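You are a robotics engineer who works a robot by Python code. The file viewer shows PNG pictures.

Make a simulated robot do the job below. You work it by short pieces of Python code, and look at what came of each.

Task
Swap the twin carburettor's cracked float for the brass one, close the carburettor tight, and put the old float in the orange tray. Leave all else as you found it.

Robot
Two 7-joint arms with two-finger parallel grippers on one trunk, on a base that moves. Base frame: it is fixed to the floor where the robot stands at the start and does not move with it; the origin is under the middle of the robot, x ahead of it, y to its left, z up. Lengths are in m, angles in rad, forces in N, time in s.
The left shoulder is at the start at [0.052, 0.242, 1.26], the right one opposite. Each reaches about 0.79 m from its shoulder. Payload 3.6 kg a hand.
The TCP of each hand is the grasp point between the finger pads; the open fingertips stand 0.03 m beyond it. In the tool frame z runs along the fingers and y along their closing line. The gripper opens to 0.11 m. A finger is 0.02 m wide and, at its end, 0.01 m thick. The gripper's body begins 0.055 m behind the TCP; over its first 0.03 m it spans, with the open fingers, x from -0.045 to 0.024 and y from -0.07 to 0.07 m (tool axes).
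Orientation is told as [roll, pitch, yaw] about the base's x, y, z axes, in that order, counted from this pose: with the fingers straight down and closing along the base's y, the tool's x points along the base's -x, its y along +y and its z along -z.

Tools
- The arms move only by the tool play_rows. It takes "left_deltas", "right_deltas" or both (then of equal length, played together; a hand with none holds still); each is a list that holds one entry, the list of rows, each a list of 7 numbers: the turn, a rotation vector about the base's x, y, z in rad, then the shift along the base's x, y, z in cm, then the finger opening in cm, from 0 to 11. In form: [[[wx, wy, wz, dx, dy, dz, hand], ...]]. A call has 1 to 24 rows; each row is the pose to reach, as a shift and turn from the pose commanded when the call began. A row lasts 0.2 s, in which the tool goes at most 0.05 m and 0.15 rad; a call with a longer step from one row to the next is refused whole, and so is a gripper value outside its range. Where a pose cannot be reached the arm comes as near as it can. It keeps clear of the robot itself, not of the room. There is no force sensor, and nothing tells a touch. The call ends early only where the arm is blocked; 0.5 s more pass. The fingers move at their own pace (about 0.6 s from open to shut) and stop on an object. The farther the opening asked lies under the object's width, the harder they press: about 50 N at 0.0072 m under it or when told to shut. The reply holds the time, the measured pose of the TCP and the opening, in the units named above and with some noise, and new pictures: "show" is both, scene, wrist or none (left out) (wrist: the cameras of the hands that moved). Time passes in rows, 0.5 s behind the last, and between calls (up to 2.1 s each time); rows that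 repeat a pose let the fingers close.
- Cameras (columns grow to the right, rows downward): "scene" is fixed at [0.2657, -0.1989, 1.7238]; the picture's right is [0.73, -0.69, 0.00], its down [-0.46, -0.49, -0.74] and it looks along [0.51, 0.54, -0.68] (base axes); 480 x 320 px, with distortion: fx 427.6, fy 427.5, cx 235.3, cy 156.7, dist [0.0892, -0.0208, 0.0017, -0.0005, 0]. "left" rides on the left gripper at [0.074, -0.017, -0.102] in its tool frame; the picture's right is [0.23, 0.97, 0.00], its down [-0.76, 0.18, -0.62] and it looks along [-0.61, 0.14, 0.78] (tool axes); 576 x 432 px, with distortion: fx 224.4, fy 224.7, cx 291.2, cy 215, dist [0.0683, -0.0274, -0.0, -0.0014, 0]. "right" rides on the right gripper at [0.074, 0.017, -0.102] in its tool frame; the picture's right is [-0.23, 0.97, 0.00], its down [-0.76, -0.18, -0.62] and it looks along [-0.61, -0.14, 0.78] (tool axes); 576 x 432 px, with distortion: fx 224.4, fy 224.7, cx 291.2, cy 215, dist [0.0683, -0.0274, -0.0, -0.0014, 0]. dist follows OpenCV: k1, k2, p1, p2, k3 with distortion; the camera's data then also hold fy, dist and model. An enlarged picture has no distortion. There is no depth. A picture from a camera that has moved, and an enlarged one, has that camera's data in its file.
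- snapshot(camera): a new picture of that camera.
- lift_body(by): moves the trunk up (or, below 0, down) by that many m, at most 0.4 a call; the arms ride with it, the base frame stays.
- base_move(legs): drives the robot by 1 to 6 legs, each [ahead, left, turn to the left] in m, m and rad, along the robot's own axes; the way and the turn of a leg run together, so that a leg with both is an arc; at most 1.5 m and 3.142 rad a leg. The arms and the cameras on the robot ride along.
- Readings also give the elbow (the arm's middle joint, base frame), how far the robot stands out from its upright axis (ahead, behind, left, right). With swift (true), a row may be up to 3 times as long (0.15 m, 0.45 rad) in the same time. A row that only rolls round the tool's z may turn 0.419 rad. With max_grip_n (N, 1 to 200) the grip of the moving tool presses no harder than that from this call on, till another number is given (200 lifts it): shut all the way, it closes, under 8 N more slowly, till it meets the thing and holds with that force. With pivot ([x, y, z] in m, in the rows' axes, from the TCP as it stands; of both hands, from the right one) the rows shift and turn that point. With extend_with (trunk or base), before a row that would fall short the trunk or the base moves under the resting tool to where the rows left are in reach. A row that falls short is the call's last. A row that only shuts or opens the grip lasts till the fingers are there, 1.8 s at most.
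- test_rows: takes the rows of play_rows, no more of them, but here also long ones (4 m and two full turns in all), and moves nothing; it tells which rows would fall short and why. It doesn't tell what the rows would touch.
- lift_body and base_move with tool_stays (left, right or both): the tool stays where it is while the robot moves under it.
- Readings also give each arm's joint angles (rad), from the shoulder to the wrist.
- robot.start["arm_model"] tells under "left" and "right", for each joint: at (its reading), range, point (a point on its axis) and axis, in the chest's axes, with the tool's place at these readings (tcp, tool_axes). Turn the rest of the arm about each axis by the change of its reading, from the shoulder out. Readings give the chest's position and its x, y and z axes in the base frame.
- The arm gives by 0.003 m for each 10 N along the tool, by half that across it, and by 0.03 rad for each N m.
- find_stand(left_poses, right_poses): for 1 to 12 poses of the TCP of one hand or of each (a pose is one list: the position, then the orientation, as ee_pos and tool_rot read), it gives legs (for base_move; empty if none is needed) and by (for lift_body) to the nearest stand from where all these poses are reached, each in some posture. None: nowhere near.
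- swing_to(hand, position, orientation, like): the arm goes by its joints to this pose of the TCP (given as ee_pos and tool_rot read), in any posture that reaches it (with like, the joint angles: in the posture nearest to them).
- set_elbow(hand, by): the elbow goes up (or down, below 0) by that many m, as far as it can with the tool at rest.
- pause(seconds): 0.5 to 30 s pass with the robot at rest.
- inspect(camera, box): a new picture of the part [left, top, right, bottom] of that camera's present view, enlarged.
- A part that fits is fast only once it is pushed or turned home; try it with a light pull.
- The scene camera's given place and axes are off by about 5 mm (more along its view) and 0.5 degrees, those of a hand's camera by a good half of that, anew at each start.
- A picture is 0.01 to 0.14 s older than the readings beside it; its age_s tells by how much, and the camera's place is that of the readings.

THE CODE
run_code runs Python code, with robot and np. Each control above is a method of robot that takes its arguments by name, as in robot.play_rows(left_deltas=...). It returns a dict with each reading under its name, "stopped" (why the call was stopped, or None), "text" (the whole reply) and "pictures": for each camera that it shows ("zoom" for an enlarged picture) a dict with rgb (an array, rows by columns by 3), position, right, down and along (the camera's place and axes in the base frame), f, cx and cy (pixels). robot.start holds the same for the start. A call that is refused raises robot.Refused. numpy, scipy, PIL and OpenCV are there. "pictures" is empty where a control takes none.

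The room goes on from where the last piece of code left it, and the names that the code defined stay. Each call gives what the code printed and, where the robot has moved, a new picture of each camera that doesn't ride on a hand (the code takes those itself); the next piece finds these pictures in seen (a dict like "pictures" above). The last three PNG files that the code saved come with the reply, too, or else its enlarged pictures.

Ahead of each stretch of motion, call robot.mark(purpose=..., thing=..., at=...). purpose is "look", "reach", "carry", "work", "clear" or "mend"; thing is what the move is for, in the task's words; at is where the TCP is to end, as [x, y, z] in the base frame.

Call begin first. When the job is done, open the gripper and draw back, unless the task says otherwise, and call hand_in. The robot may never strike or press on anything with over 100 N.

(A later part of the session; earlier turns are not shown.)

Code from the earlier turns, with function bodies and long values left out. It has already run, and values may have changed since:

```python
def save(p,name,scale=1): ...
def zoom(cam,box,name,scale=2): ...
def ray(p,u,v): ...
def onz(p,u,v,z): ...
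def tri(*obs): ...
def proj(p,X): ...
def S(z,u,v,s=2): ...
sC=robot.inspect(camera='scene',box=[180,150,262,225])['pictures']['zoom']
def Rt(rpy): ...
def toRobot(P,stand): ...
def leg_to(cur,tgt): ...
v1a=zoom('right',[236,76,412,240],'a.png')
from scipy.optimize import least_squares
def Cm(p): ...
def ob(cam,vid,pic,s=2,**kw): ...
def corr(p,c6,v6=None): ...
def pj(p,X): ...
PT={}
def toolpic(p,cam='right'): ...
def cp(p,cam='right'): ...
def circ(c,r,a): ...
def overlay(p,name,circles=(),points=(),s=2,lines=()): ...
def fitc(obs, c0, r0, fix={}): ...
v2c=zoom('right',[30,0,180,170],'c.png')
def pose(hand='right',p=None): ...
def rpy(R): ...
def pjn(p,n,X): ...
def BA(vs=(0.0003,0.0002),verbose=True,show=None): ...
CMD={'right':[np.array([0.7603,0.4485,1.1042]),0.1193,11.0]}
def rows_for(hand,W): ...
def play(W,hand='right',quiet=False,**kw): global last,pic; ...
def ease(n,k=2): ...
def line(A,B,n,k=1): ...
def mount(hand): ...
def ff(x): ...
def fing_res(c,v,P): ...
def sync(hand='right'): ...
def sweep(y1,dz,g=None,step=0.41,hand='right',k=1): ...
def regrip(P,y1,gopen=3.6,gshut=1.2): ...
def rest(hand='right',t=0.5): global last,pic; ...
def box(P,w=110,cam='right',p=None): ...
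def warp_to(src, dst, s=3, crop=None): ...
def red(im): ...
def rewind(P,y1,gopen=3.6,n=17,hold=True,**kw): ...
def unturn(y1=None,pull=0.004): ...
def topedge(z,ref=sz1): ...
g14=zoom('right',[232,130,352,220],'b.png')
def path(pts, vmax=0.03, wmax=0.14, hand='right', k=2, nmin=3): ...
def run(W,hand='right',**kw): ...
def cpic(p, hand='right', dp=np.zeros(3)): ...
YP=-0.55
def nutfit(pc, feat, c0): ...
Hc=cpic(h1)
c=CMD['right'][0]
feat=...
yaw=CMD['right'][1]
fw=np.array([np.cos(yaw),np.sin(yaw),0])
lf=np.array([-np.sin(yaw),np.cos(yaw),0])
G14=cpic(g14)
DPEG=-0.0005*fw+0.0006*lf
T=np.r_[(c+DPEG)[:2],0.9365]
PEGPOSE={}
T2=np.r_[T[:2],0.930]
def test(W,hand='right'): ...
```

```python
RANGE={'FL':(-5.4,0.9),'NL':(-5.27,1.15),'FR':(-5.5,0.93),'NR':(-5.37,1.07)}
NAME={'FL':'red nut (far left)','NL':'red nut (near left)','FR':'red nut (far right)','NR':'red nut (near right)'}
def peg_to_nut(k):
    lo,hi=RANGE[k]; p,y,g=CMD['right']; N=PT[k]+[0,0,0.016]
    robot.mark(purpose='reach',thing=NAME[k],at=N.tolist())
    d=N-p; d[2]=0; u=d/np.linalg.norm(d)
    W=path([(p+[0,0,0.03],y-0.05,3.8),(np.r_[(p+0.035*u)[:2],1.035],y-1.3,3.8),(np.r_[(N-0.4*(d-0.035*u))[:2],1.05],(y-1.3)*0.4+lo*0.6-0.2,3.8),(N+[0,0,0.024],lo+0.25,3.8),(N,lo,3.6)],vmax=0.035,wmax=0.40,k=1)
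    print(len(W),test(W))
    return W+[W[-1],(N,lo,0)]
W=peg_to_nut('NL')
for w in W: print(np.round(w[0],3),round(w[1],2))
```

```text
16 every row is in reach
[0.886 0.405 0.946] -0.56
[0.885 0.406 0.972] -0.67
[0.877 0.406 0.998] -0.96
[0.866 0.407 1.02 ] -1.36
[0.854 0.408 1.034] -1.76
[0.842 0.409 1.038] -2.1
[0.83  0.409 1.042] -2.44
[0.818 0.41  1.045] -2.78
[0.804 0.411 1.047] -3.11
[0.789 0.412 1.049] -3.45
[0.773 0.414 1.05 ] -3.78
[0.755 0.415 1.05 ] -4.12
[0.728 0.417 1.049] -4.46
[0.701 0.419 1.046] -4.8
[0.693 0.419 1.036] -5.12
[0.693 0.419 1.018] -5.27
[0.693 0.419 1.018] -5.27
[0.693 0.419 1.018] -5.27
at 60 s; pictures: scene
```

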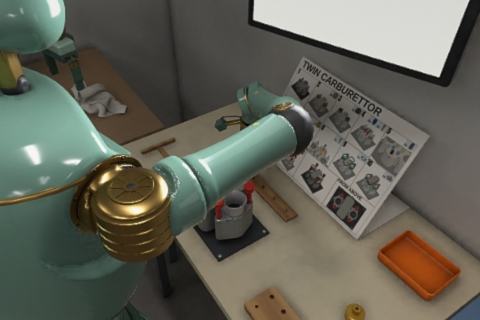

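```python
def peg_to_nut(k):
    lo,hi=RANGE[k]; p,y,g=CMD['right']; N=PT[k]+[0,0,0.016]
    robot.mark(purpose='reach',thing=NAME[k],at=N.tolist())
    d=N-p; d[2]=0; u=d/np.linalg.norm(d)
    W=path([(p+[0,0,0.03],y-0.05,3.8),(np.r_[(p+0.03*u)[:2],1.035],y-1.2,3.8),(np.r_[(N-0.35*(d-0.03*u))[:2],1.05],(y-1.2)*0.45+lo*0.55,3.8),(N+[0,0,0.028],lo+0.75,3.8),(N,lo,3.6)],vmax=0.035,wmax=0.40,k=1)
    return W+[W[-1],(N,lo,0)]
W=peg_to_nut('NL'); print(len(W))
run(W,swift=True)
g=zoom('right',[232,130,352,220],'a.png')
zoom('scene',[170,140,250,200],'b.png')
```

```text
18
t 64.4 stopped None p [0.6937 0.4201 1.0193] err mm [0.35 0.71 1.12] rot err [-0.0004  0.0017 -0.0005] gap 0.0238 j [ 1.24  0.34 -1.33  2.07 -2.74  2.33  3.03]
at 64 s; pictures: scene, a.png, b.png
```

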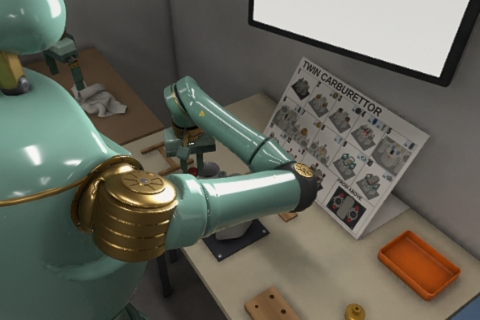

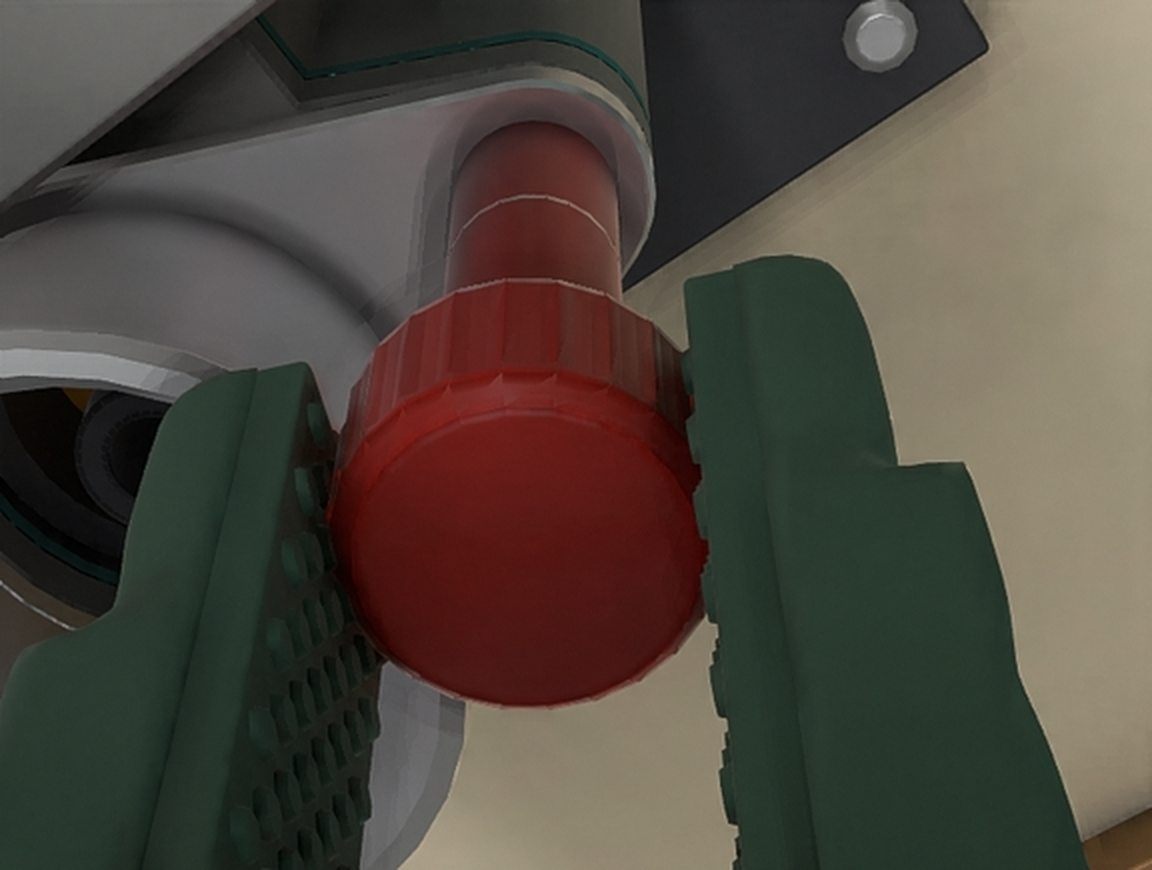

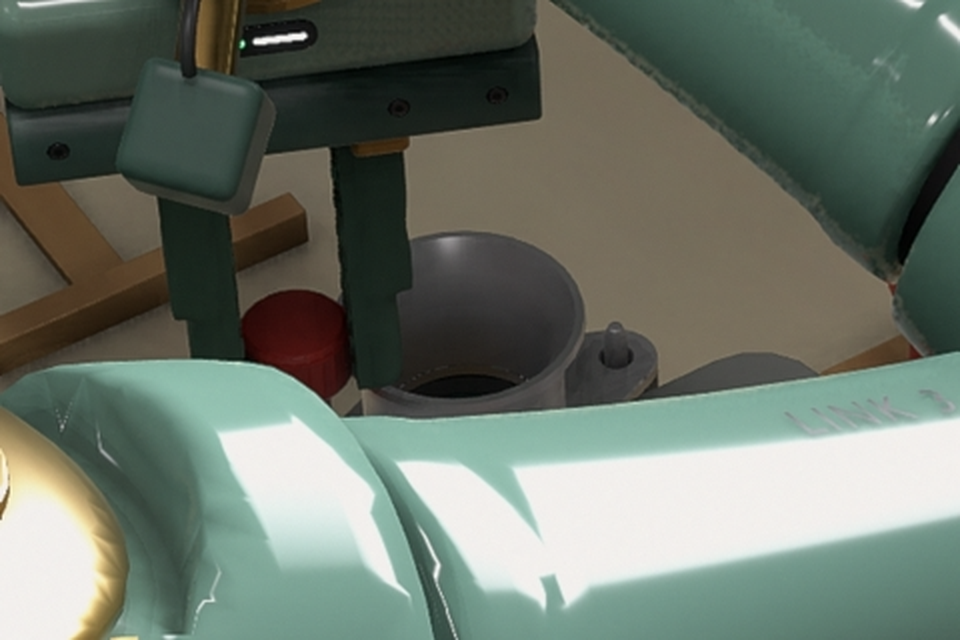

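```python
RANGE['NL']=(-5.23,1.17)
def unscrew(k,n=4,i0=0):
    lo,hi=RANGE[k]; N=PT[k]+[0,0,0.016]
    robot.mark(purpose='work',thing=NAME[k],at=(N+[0,0,0.001*n]).tolist())
    for i in range(i0,n):
        if i>0: rewind(N+[0,0,0.001*i],lo,n=17,hold=False)
        W=sweep(hi,0.001,k=2 if i==0 else 1,step=0.415)
        if i==n-1: W+= [(W[-1][0]+[0,0,0.003],hi,0),(W[-1][0]+[0,0,0.005],hi,0)]
        play(W)
unscrew('NL')
g=zoom('right',[232,110,352,200],'a.png')
```

```text
t 68.4 stopped None p [0.6935 0.4199 1.0201] err mm [0.12 0.48 0.91] rot err [0.0033 0.0011 0.0009] gap 0.0238 j [ 1.98  0.26 -2.06  2.07 -1.82  1.26 -2.83]
t 73.4 stopped None p [0.6949 0.4207 1.0192] err mm [1.52 1.36 0.05] rot err [ 0.0036 -0.0023 -0.0007] gap 0.0232 j [ 1.26  0.35 -1.34  2.07 -2.7   2.29  3.01]
t 77.2 stopped None p [0.694  0.4208 1.0217] err mm [0.6  1.44 1.5 ] rot err [-0.0001  0.0006  0.0019] gap 0.0232 j [ 1.98  0.25 -2.06  2.07 -1.82  1.26 -2.83]
t 82.1 stopped None p [0.6925 0.42   1.0207] err mm [-0.91  0.61  0.5 ] rot err [ 0.0029  0.0013 -0.0006] gap 0.0232 j [ 1.26  0.35 -1.35  2.07 -2.69  2.28  3.02]
t 85.9 stopped None p [0.6938 0.4189 1.0215] err mm [ 0.39 -0.51  0.32] rot err [0.0014 0.0027 0.0016] gap 0.0232 j [ 1.99  0.25 -2.06  2.07 -1.81  1.26 -2.84]
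t 90.8 stopped None p [0.6933 0.4194 1.0217] err mm [-0.14  0.02  0.59] rot err [ 0.0026  0.0001 -0.0002] gap 0.0238 j [ 1.27  0.35 -1.35  2.07 -2.68  2.28  3.02]
t 94.9 stopped None p [0.6953 0.4208 1.0275] err mm [1.88 1.45 0.36] rot err [-0.0009 -0.0027  0.0005] gap 0.0238 j [ 2.    0.26 -2.06  2.07 -1.8   1.26 -2.84]
at 95 s; pictures: scene, a.png
```

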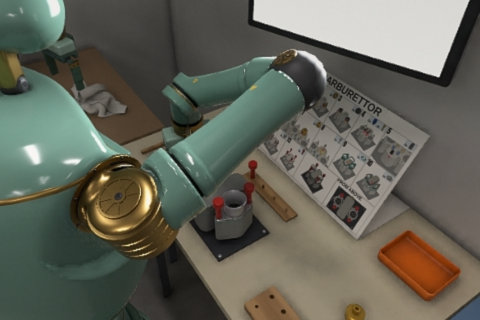

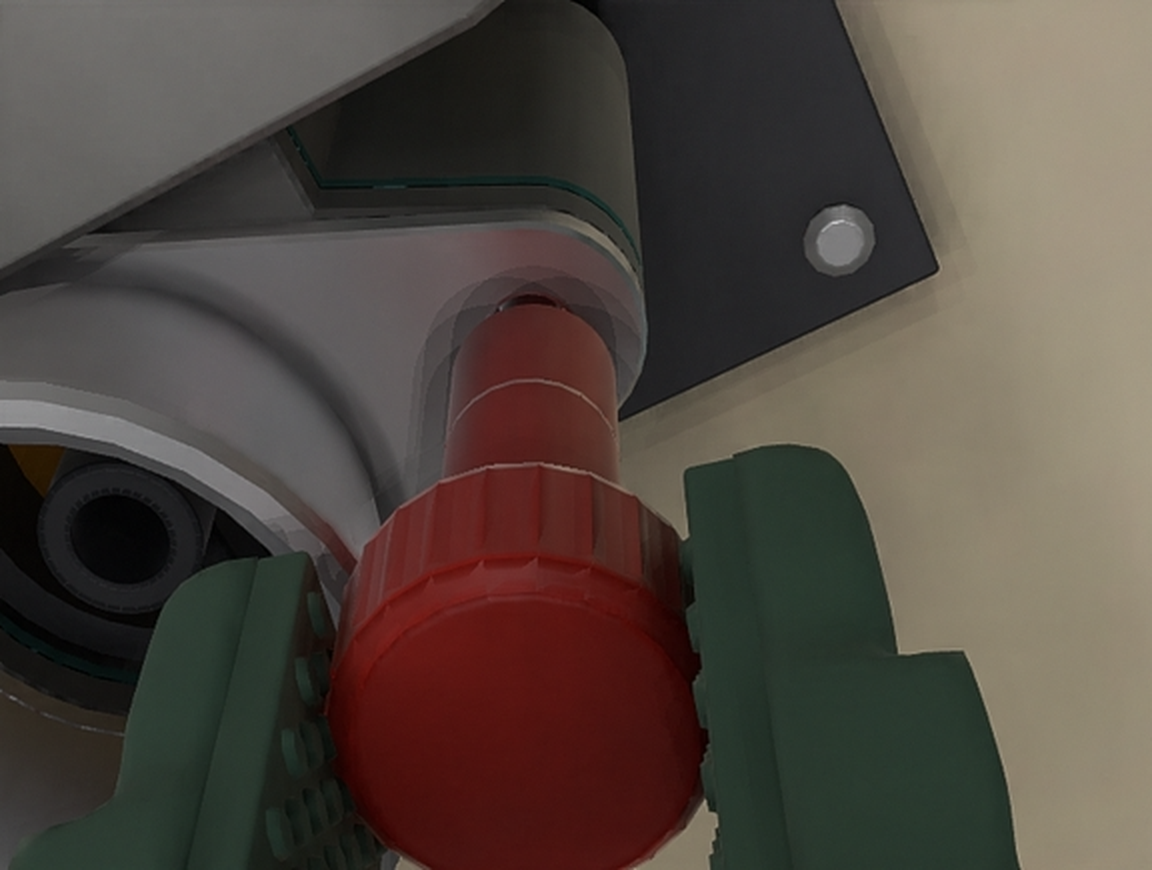

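```python
PEG={'FL':'p1','NL':'p2','FR':'p4','NR':'p3'}
def nut_to_peg(k,zc):
    p,y,g=CMD['right']; H=np.r_[(PT[PEG[k]]+DPEG)[:2],0.9627]
    robot.mark(purpose='carry',thing=NAME[k],at=[*H[:2],0.930])
    d=H-p; d[2]=0; L=np.linalg.norm(d); u=d/L
    pts=[(np.r_[p[:2],max(zc-0.008,p[2]+0.016)],y-0.05,0),(np.r_[(p+0.025*u)[:2],zc],y-0.3,0)]
    if L>0.15: pts.append((np.r_[(H-0.06*u)[:2],zc-0.004],YP+0.55,0))
    else: pts.append((np.r_[(H-0.05*u)[:2],zc-0.008],YP+0.7,0))
    pts+=[(H+[0,0,0.03],YP+0.1,0),(H,YP,0)]
    W=path(pts,wmax=0.14); run(W+[W[-1]])
    z=zoom('right',[232,95,352,185],'a.png'); c=CMD['right'][0]
    nt=c-0.0007*np.array([np.cos(YP),np.sin(YP),0])-0.0003*np.array([-np.sin(YP),np.cos(YP),0])
    overlay(cpic(z),'a.png',[(np.r_[nt[:2],0.857],0.0028),(np.r_[nt[:2],0.8707],0.0015),(nt-[0,0,0.0732],0.00645)])
    return z
h=nut_to_peg('NL',1.068)
```

```text
t 98.7 stopped None p [0.8788 0.357  0.965 ] err mm [1.   0.77 2.3 ] rot err [-0.0026 -0.0048  0.0009] gap 0.0238 j [ 1.77  0.35 -2.1   1.43 -1.74  1.3  -1.83]
at 99 s; pictures: scene, a.png
```

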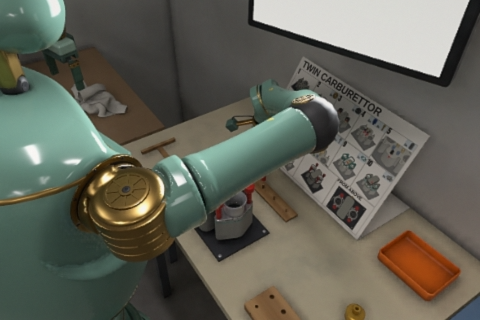

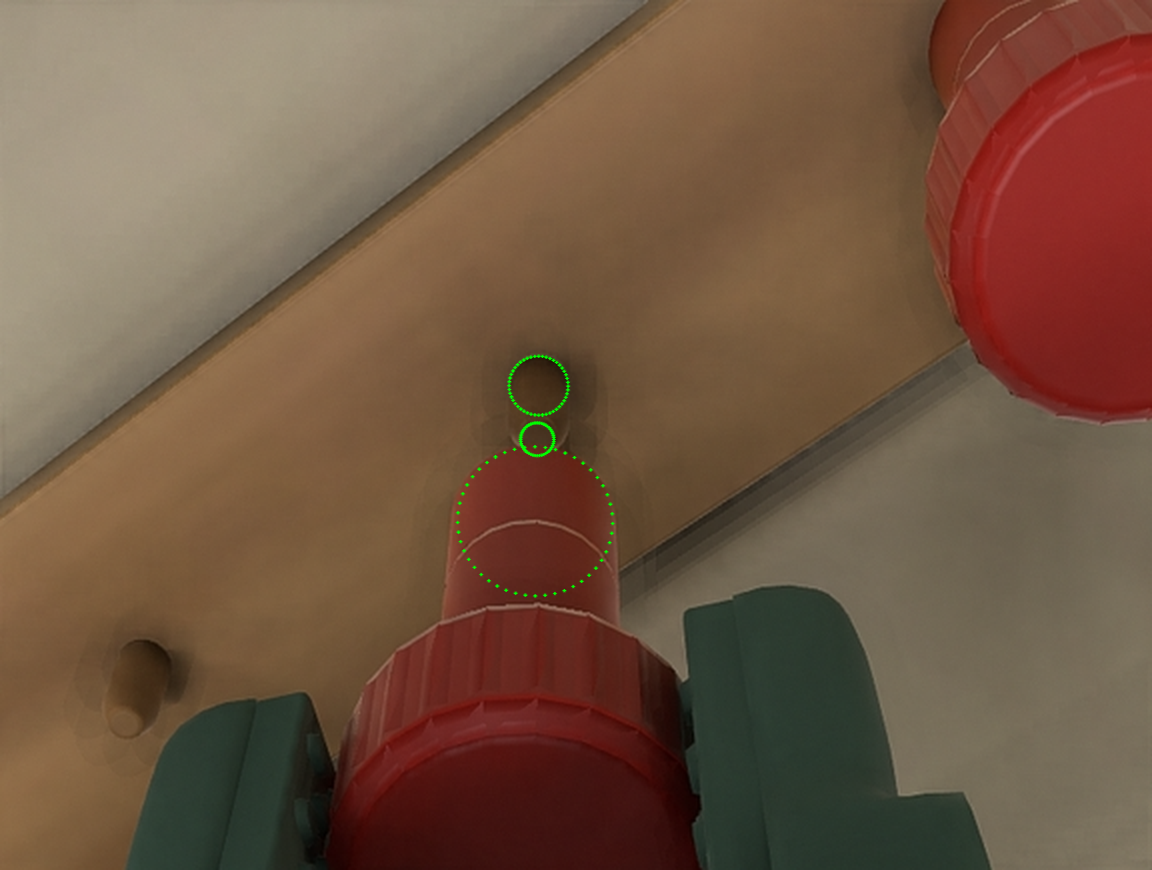

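```python
def set_on_peg(k,d=np.zeros(3)):
    c=CMD['right'][0]; T=np.r_[(c+d)[:2],0.930]; PEGPOSE[k]=T.copy()
    W=path([(np.r_[T[:2],0.948],YP,0),(T,YP,0)],vmax=0.008,k=1)
    play(W+[(T,YP,0),(T,YP,3.8)])
set_on_peg('NL')
zoom('right',[232,95,352,215],'a.png')
RANGE['FR']=(-5.47,0.93)
run(peg_to_nut('FR'),swift=True)
g=zoom('right',[232,130,352,220],'b.png')
```

```text
t 100.5 stopped None p [0.8784 0.3564 0.9325] err mm [0.58 0.2  2.54] rot err [-0.0008  0.0051  0.0019] gap 0.0374 j [ 1.7   0.34 -2.11  1.38 -1.76  1.25 -1.83]
t 105.0 stopped None p [0.7576 0.2912 1.0188] err mm [0.07 0.04 0.55] rot err [0.0018 0.0044 0.002 ] gap 0.0234 j [ 1.3   0.78 -1.33  2.1  -2.5   2.08  3.02]
at 105 s; pictures: scene, a.png, b.png
```

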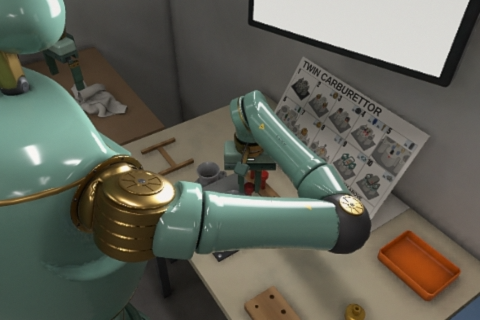

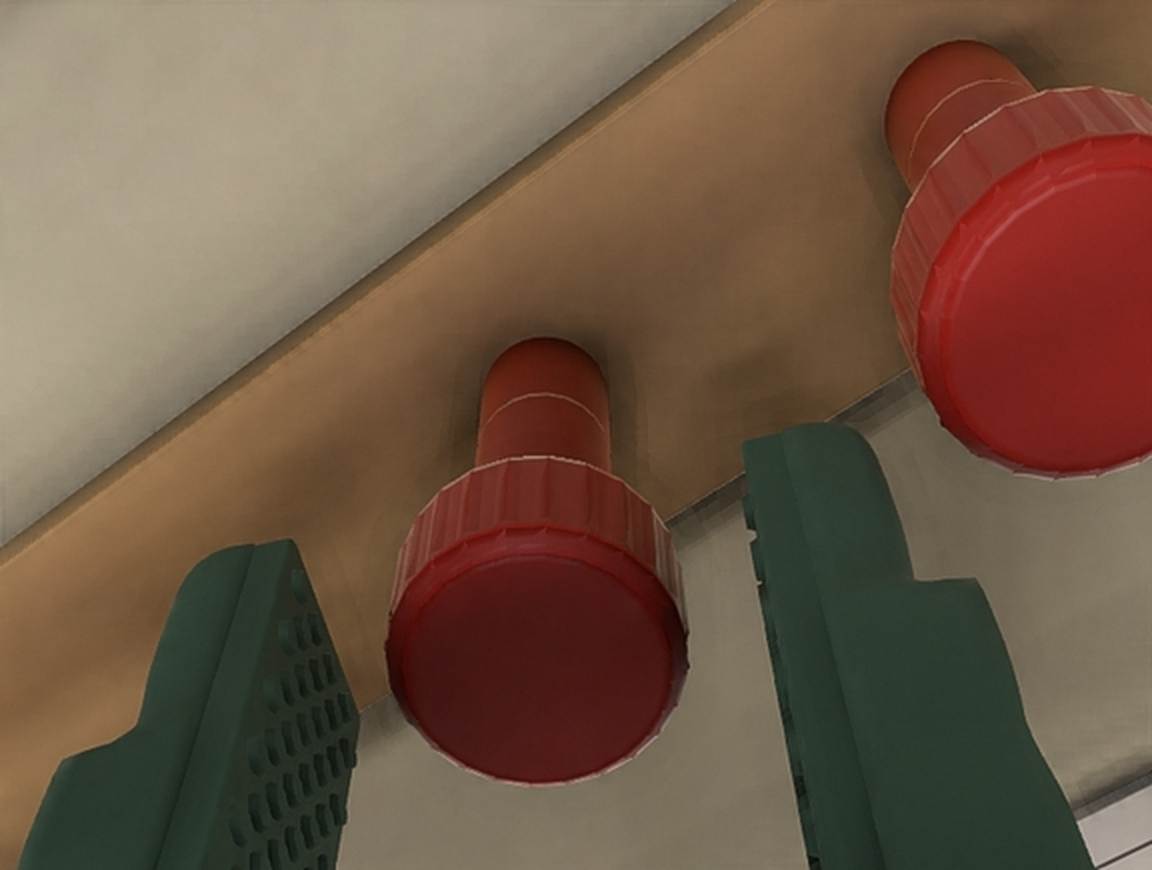

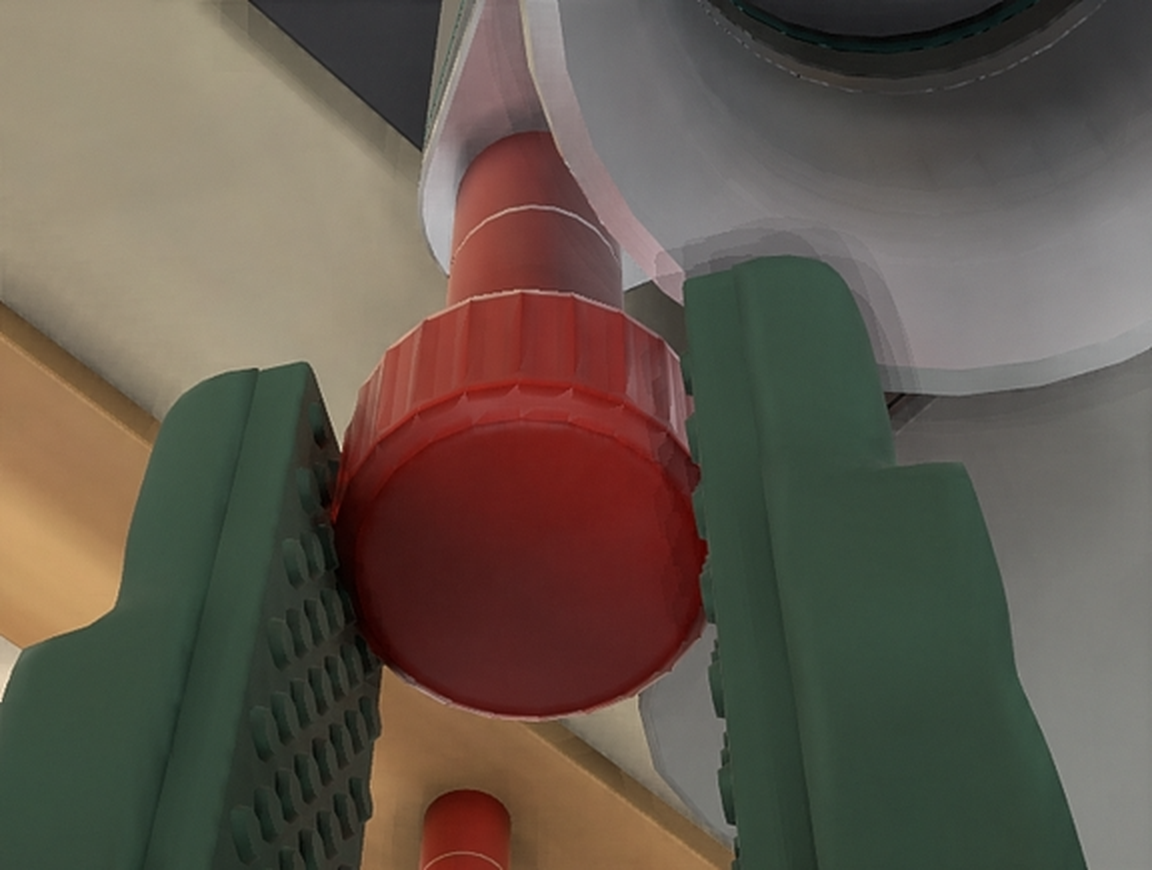

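```python
PEG.update(FR='p3',NR='p4')
RANGE['FR']=(-5.45,0.94)
unscrew('FR')
g=zoom('right',[232,110,352,200],'a.png')
```

```text
t 109.0 stopped None p [0.7558 0.2918 1.0194] err mm [-1.72  0.62  0.1 ] rot err [0.0024 0.0036 0.0034] gap 0.0234 j [ 1.99  0.69 -2.15  2.1  -1.9   1.34 -3.02]
t 113.9 stopped None p [0.7592 0.2923 1.0206] err mm [1.68 1.13 1.32] rot err [ 0.0007 -0.0003 -0.0017] gap 0.0235 j [ 1.3   0.78 -1.32  2.1  -2.51  2.09  3.  ]
t 117.7 stopped None p [0.7588 0.2919 1.0206] err mm [1.31 0.79 0.33] rot err [-0.0004 -0.003   0.0033] gap 0.0235 j [ 2.    0.69 -2.14  2.11 -1.9   1.34 -3.02]
t 123.0 stopped None p [0.7584 0.2922 1.0225] err mm [0.86 1.07 2.22] rot err [ 0.0005 -0.0003 -0.0009] gap 0.0235 j [ 1.3   0.78 -1.31  2.11 -2.51  2.1   3.  ]
t 126.8 stopped None p [0.7571 0.2915 1.0227] err mm [-0.4   0.37  1.36] rot err [0.0009 0.0004 0.0014] gap 0.0235 j [ 2.    0.69 -2.15  2.1  -1.89  1.34 -3.02]
t 132.1 stopped None p [0.7575 0.2912 1.0223] err mm [0.03 0.05 1.03] rot err [0.0004 0.0023 0.0004] gap 0.0235 j [ 1.32  0.78 -1.34  2.1  -2.48  2.08  3.  ]
t 136.4 stopped None p [0.7581 0.2922 1.0291] err mm [0.56 0.99 1.79] rot err [ 0.0047  0.0032 -0.0035] gap 0.0235 j [ 2.05  0.67 -2.2   2.1  -1.83  1.3  -3.01]
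at 136 s; pictures: scene, a.png
```

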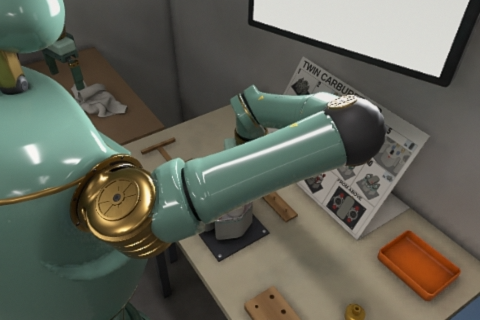

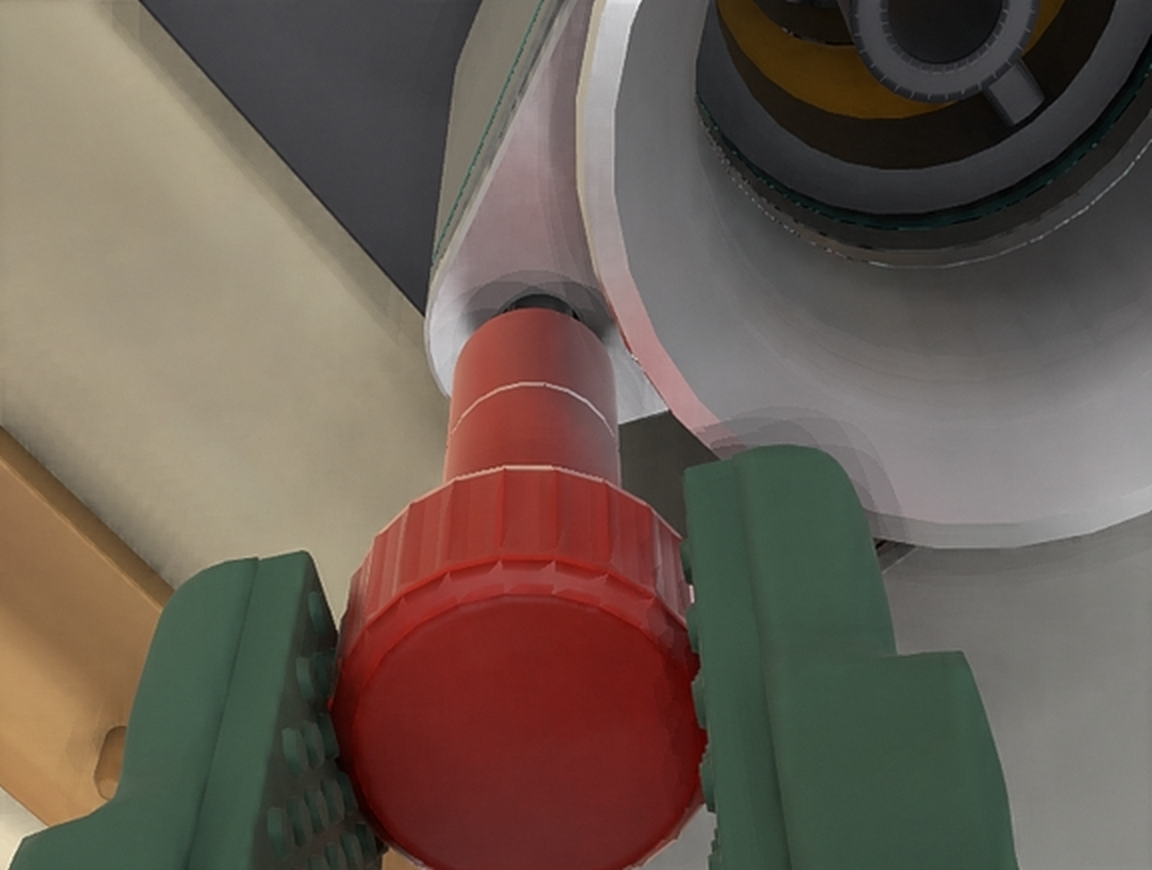

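```python
h=nut_to_peg('FR',1.051)
```

```text
t 139.5 stopped None p [0.8698 0.3075 0.9649] err mm [0.32 0.73 2.24] rot err [0.0001 0.0008 0.0034] gap 0.0235 j [ 1.77  0.51 -2.09  1.55 -1.82  1.31 -1.86]
at 140 s; pictures: scene, a.png
```

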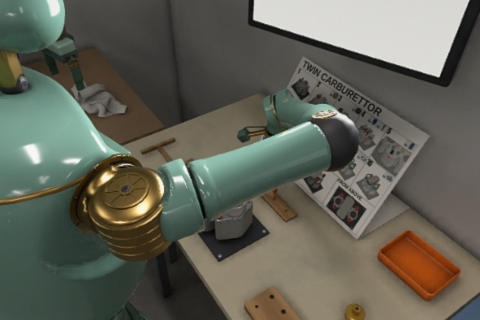

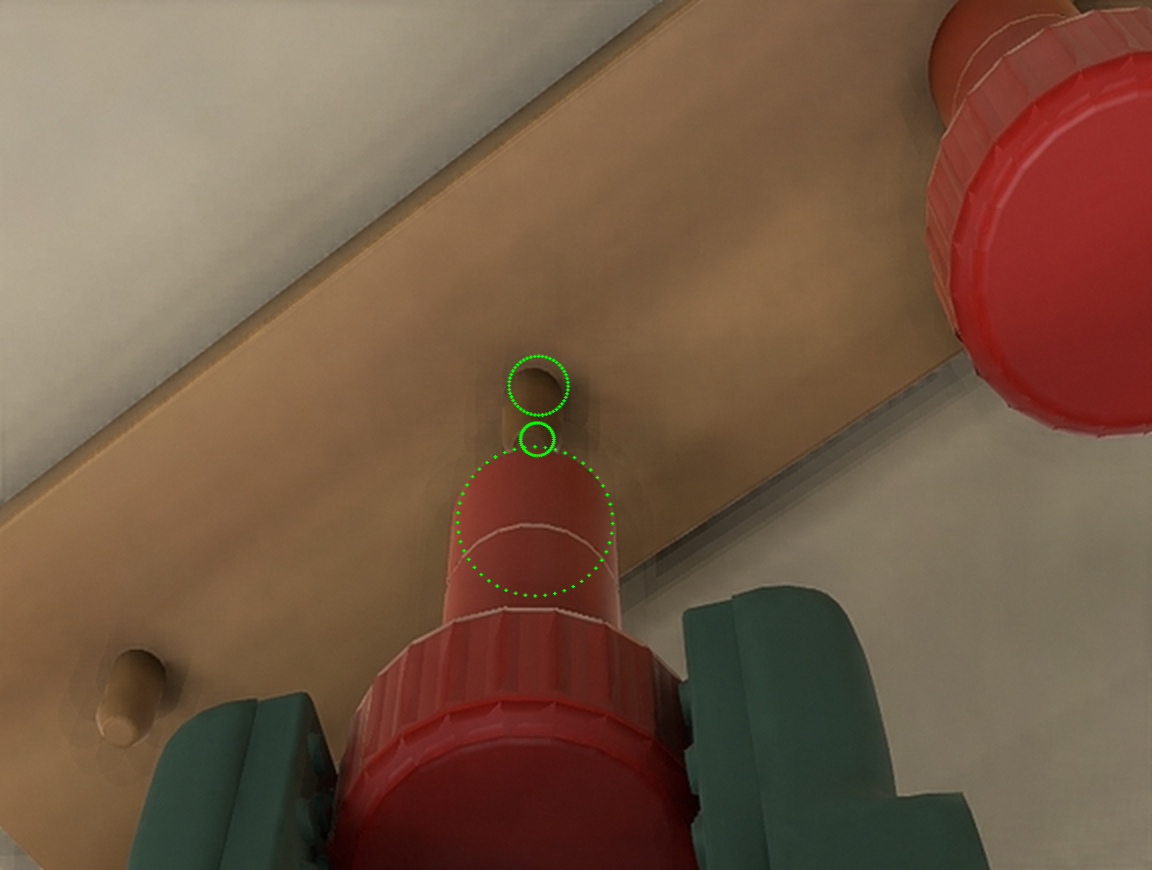

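```python
def shift(z,uv_seen,uv_pred,zz):
    q=cpic(z); return onz(*S(q,*uv_seen),zz)-onz(*S(q,*uv_pred),zz)
d3=shift(h,(533,366),(538,356),0.857); print(d3)
set_on_peg('FR',d3)
zoom('right',[232,95,352,215],'a.png')
RANGE['NR']=(-5.33,1.07)
run(peg_to_nut('NR'),swift=True)
g=zoom('right',[232,130,352,220],'b.png')
```

```text
[ 0.0003 -0.001   0.    ]
t 141.2 stopped None p [0.8706 0.3052 0.9317] err mm [ 0.8  -0.49  1.65] rot err [0.0006 0.0005 0.0044] gap 0.0385 j [ 1.7   0.5  -2.1   1.51 -1.84  1.25 -1.84]
t 145.4 stopped None p [0.6745 0.3055 1.0178] err mm [-0.05  0.81 -0.46] rot err [ 0.0004  0.0019 -0.0081] gap 0.0235 j [ 1.15  0.74 -1.24  2.38 -2.68  2.29  3.03]
at 145 s; pictures: scene, a.png, b.png
```

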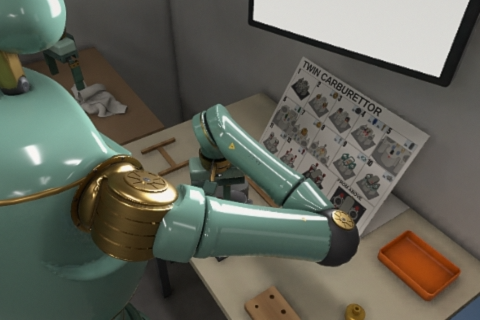

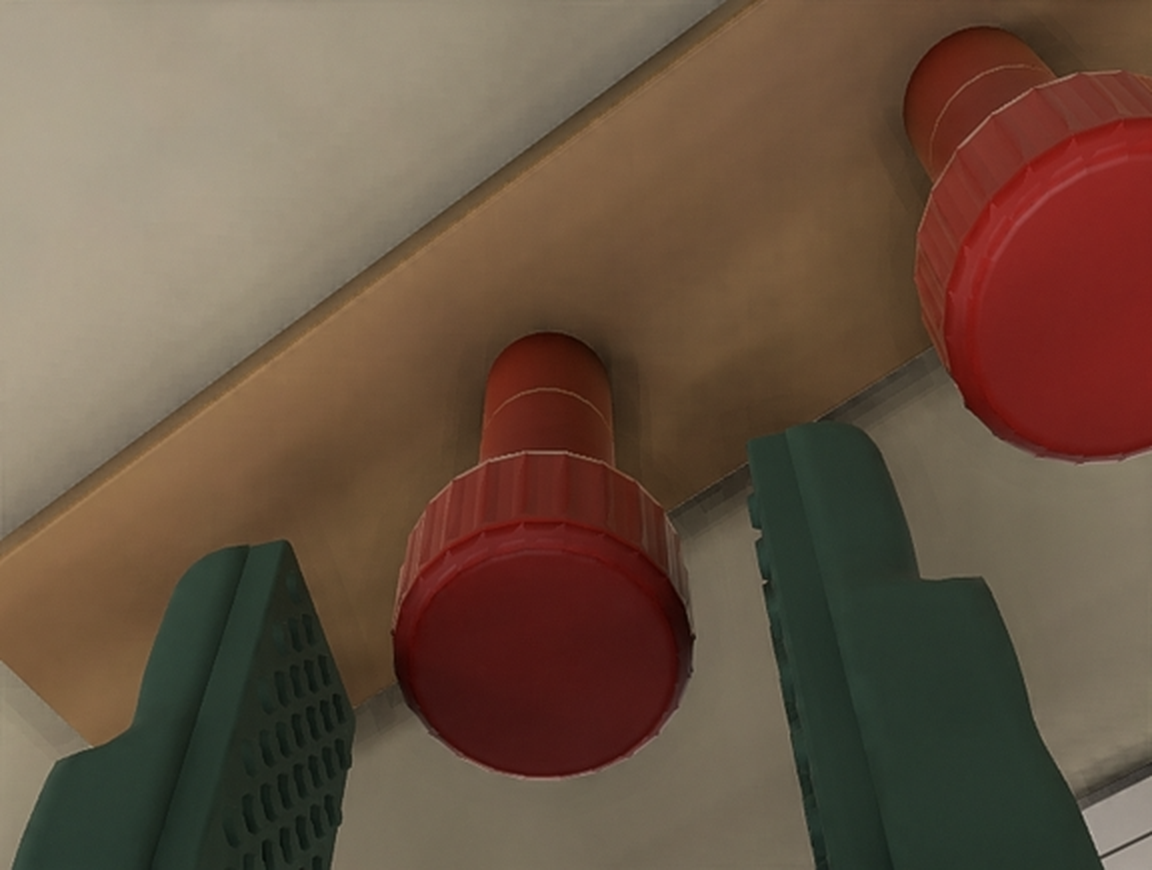

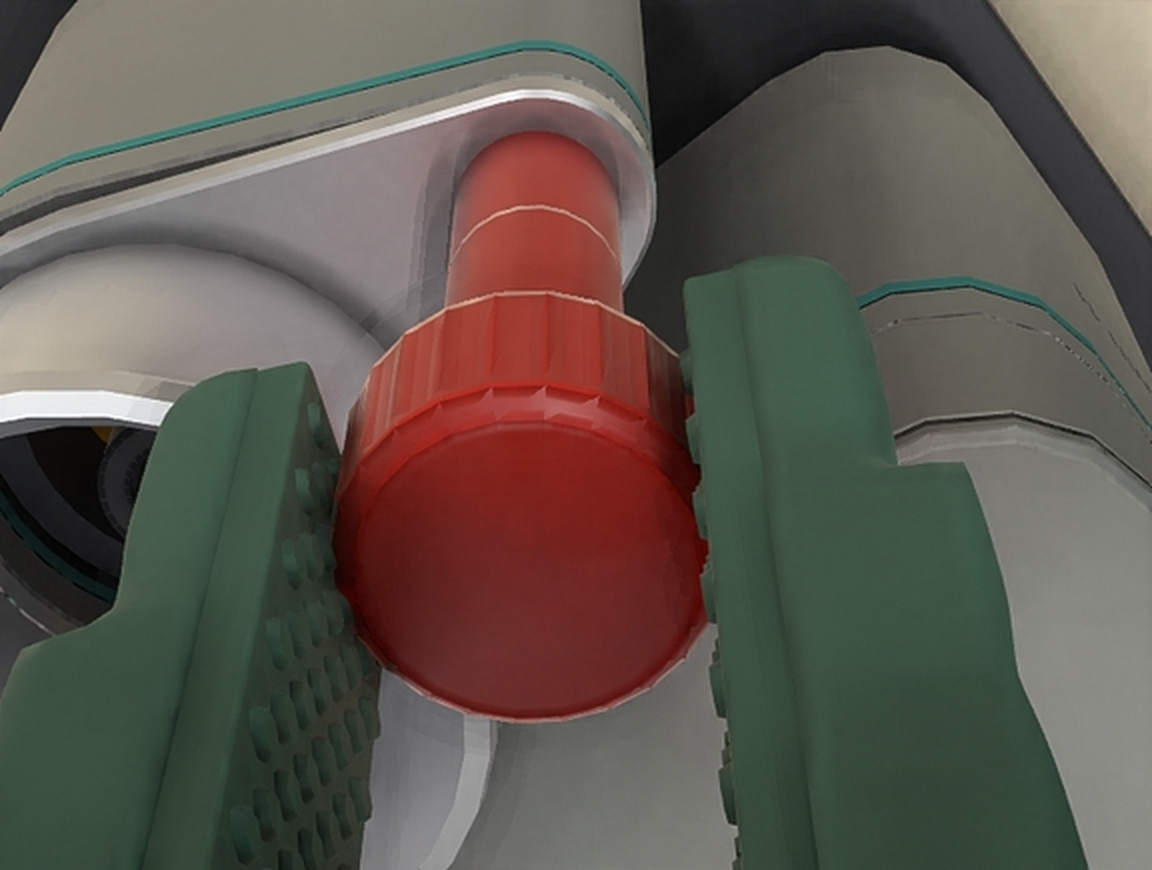

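```python
RANGE['NR']=(-5.30,1.09)
unscrew('NR')
g=zoom('right',[232,110,352,200],'a.png')
```

```text
t 149.4 stopped None p [0.6757 0.3043 1.0209] err mm [ 1.2  -0.39  1.67] rot err [0.0028 0.0023 0.0002] gap 0.0235 j [ 2.04  0.64 -2.18  2.38 -1.98  1.29 -2.81]
t 154.5 stopped None p [0.6751 0.3058 1.021 ] err mm [0.6  1.16 1.75] rot err [ 0.0015  0.0002 -0.0035] gap 0.0236 j [ 1.16  0.74 -1.24  2.38 -2.67  2.29  3.  ]
t 158.5 stopped None p [0.675  0.3063 1.0212] err mm [0.43 1.64 0.94] rot err [ 0.0026 -0.0013  0.0047] gap 0.0236 j [ 2.04  0.63 -2.19  2.38 -1.98  1.28 -2.81]
t 163.6 stopped None p [0.6748 0.3048 1.02  ] err mm [ 0.32  0.09 -0.19] rot err [0.0047 0.0013 0.001 ] gap 0.0236 j [ 1.15  0.74 -1.24  2.38 -2.68  2.29  2.99]
t 167.6 stopped None p [0.6742 0.3049 1.0218] err mm [-0.33  0.22  0.62] rot err [0.0022 0.003  0.0045] gap 0.0236 j [ 2.07  0.63 -2.19  2.38 -1.95  1.27 -2.81]
t 172.5 stopped None p [0.6748 0.3062 1.0224] err mm [0.25 1.52 1.21] rot err [-0.004   0.0019  0.0005] gap 0.0237 j [ 1.18  0.74 -1.25  2.39 -2.66  2.28  3.01]
t 176.6 stopped None p [0.6746 0.306  1.0281] err mm [0.11 1.34 0.91] rot err [ 0.001  -0.0033  0.0005] gap 0.0237 j [ 2.06  0.64 -2.18  2.39 -1.96  1.29 -2.82]
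at 177 s; pictures: scene, a.png
```

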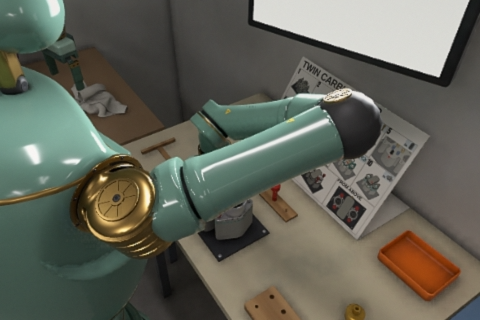

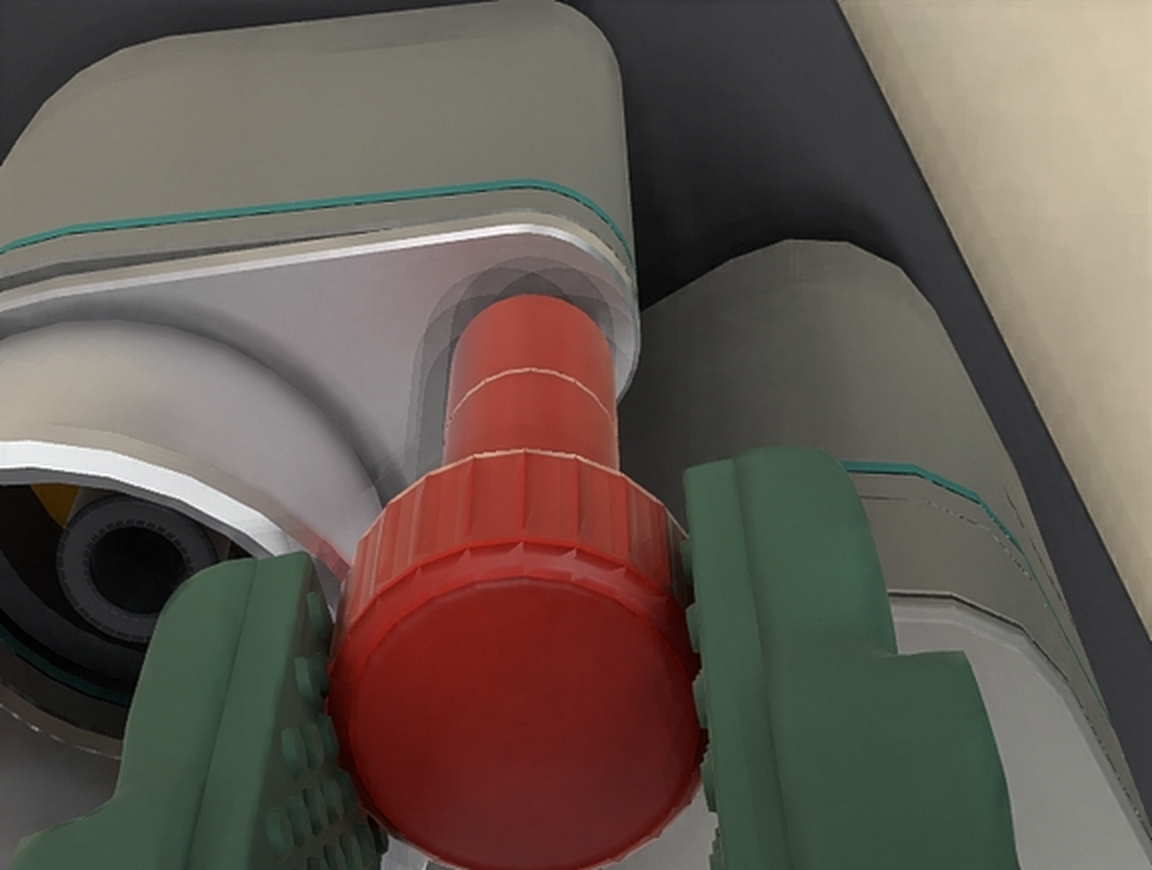

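```python
h=nut_to_peg('NR',1.070)
```

```text
t 180.6 stopped None p [0.8611 0.2572 0.9641] err mm [-0.03 -0.25  1.39] rot err [ 0.0041 -0.0021 -0.0014] gap 0.0237 j [ 1.8   0.66 -2.13  1.65 -1.85  1.28 -1.88]
at 181 s; pictures: scene, a.png
```

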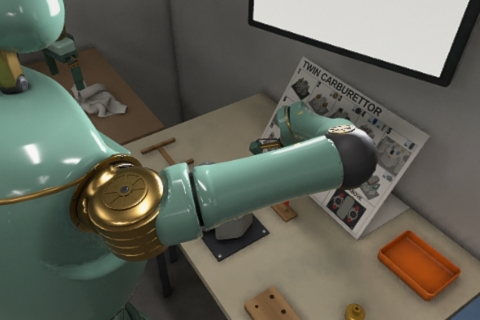

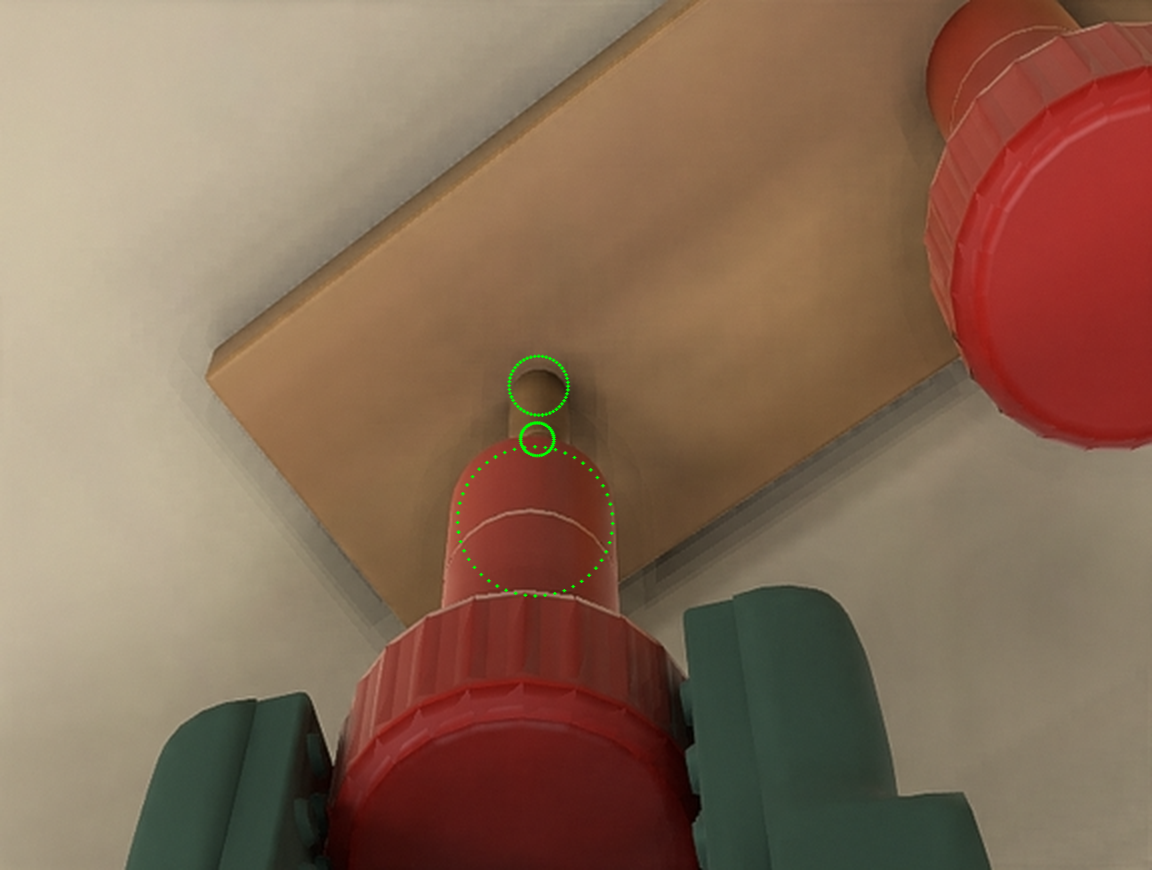

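```python
d4=shift(h,(539,366),(538,356),0.857); print(d4)
c=CMD['right'][0]; T=np.r_[(c+d4)[:2],0.931]; PEGPOSE['NR']=T.copy()
play(path([(np.r_[T[:2],0.948],YP,0),(T,YP,0)],vmax=0.008,k=1)+[(T,YP,0),(T,YP,3.8)])
zoom('right',[232,95,352,215],'a.png')
save(pic,'b.png',2)
# cover and trumpet geometry from earlier pictures
V=cp(v1a);SC=cp(sC,'scene');V2=cp(v2c)
for z in (0.956,0.960,0.964):
    print(z,[np.round(onz(*S(V,*uv),z)[:2],4) for uv in ((470,330),(450,700),(768,290),(683,720),(610,210),(570,772))],[np.round(onz(*S(SC,*uv),z)[:2],4) for uv in ((300,330),(450,257),(262,440),(680,232))])
```

```text
[ 0.0007 -0.0006  0.    ]
t 182.4 stopped None p [0.8614 0.2578 0.9319] err mm [-0.47  0.95  0.86] rot err [-0.0003  0.0006 -0.0023] gap 0.0387 j [ 1.72  0.63 -2.13  1.6  -1.87  1.23 -1.87]
0.956 [array([0.678 , 0.3331]), array([0.7725, 0.3176]), array([0.6785, 0.3937]), array([0.7876, 0.3766]), array([0.6585, 0.3626]), array([0.8011, 0.3466])] [array([0.6944, 0.3971]), array([0.7449, 0.3897]), array([0.66  , 0.3719]), array([0.801 , 0.3512])]
0.96 [array([0.6765, 0.3331]), array([0.7694, 0.3178]), array([0.677 , 0.3927]), array([0.7843, 0.3759]), array([0.6573, 0.3621]), array([0.7976, 0.3463])] [array([0.6921, 0.394 ]), array([0.7424, 0.3867]), array([0.6579, 0.369 ]), array([0.7982, 0.3483])]
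0.964 [array([0.675 , 0.3331]), array([0.7664, 0.3181]), array([0.6755, 0.3917]), array([0.7811, 0.3752]), array([0.6561, 0.3617]), array([0.7942, 0.3461])] [array([0.6899, 0.3909]), array([0.7399, 0.3836]), array([0.6558, 0.366 ]), array([0.7954, 0.3455])]
at 182 s; pictures: scene, a.png, b.png
```

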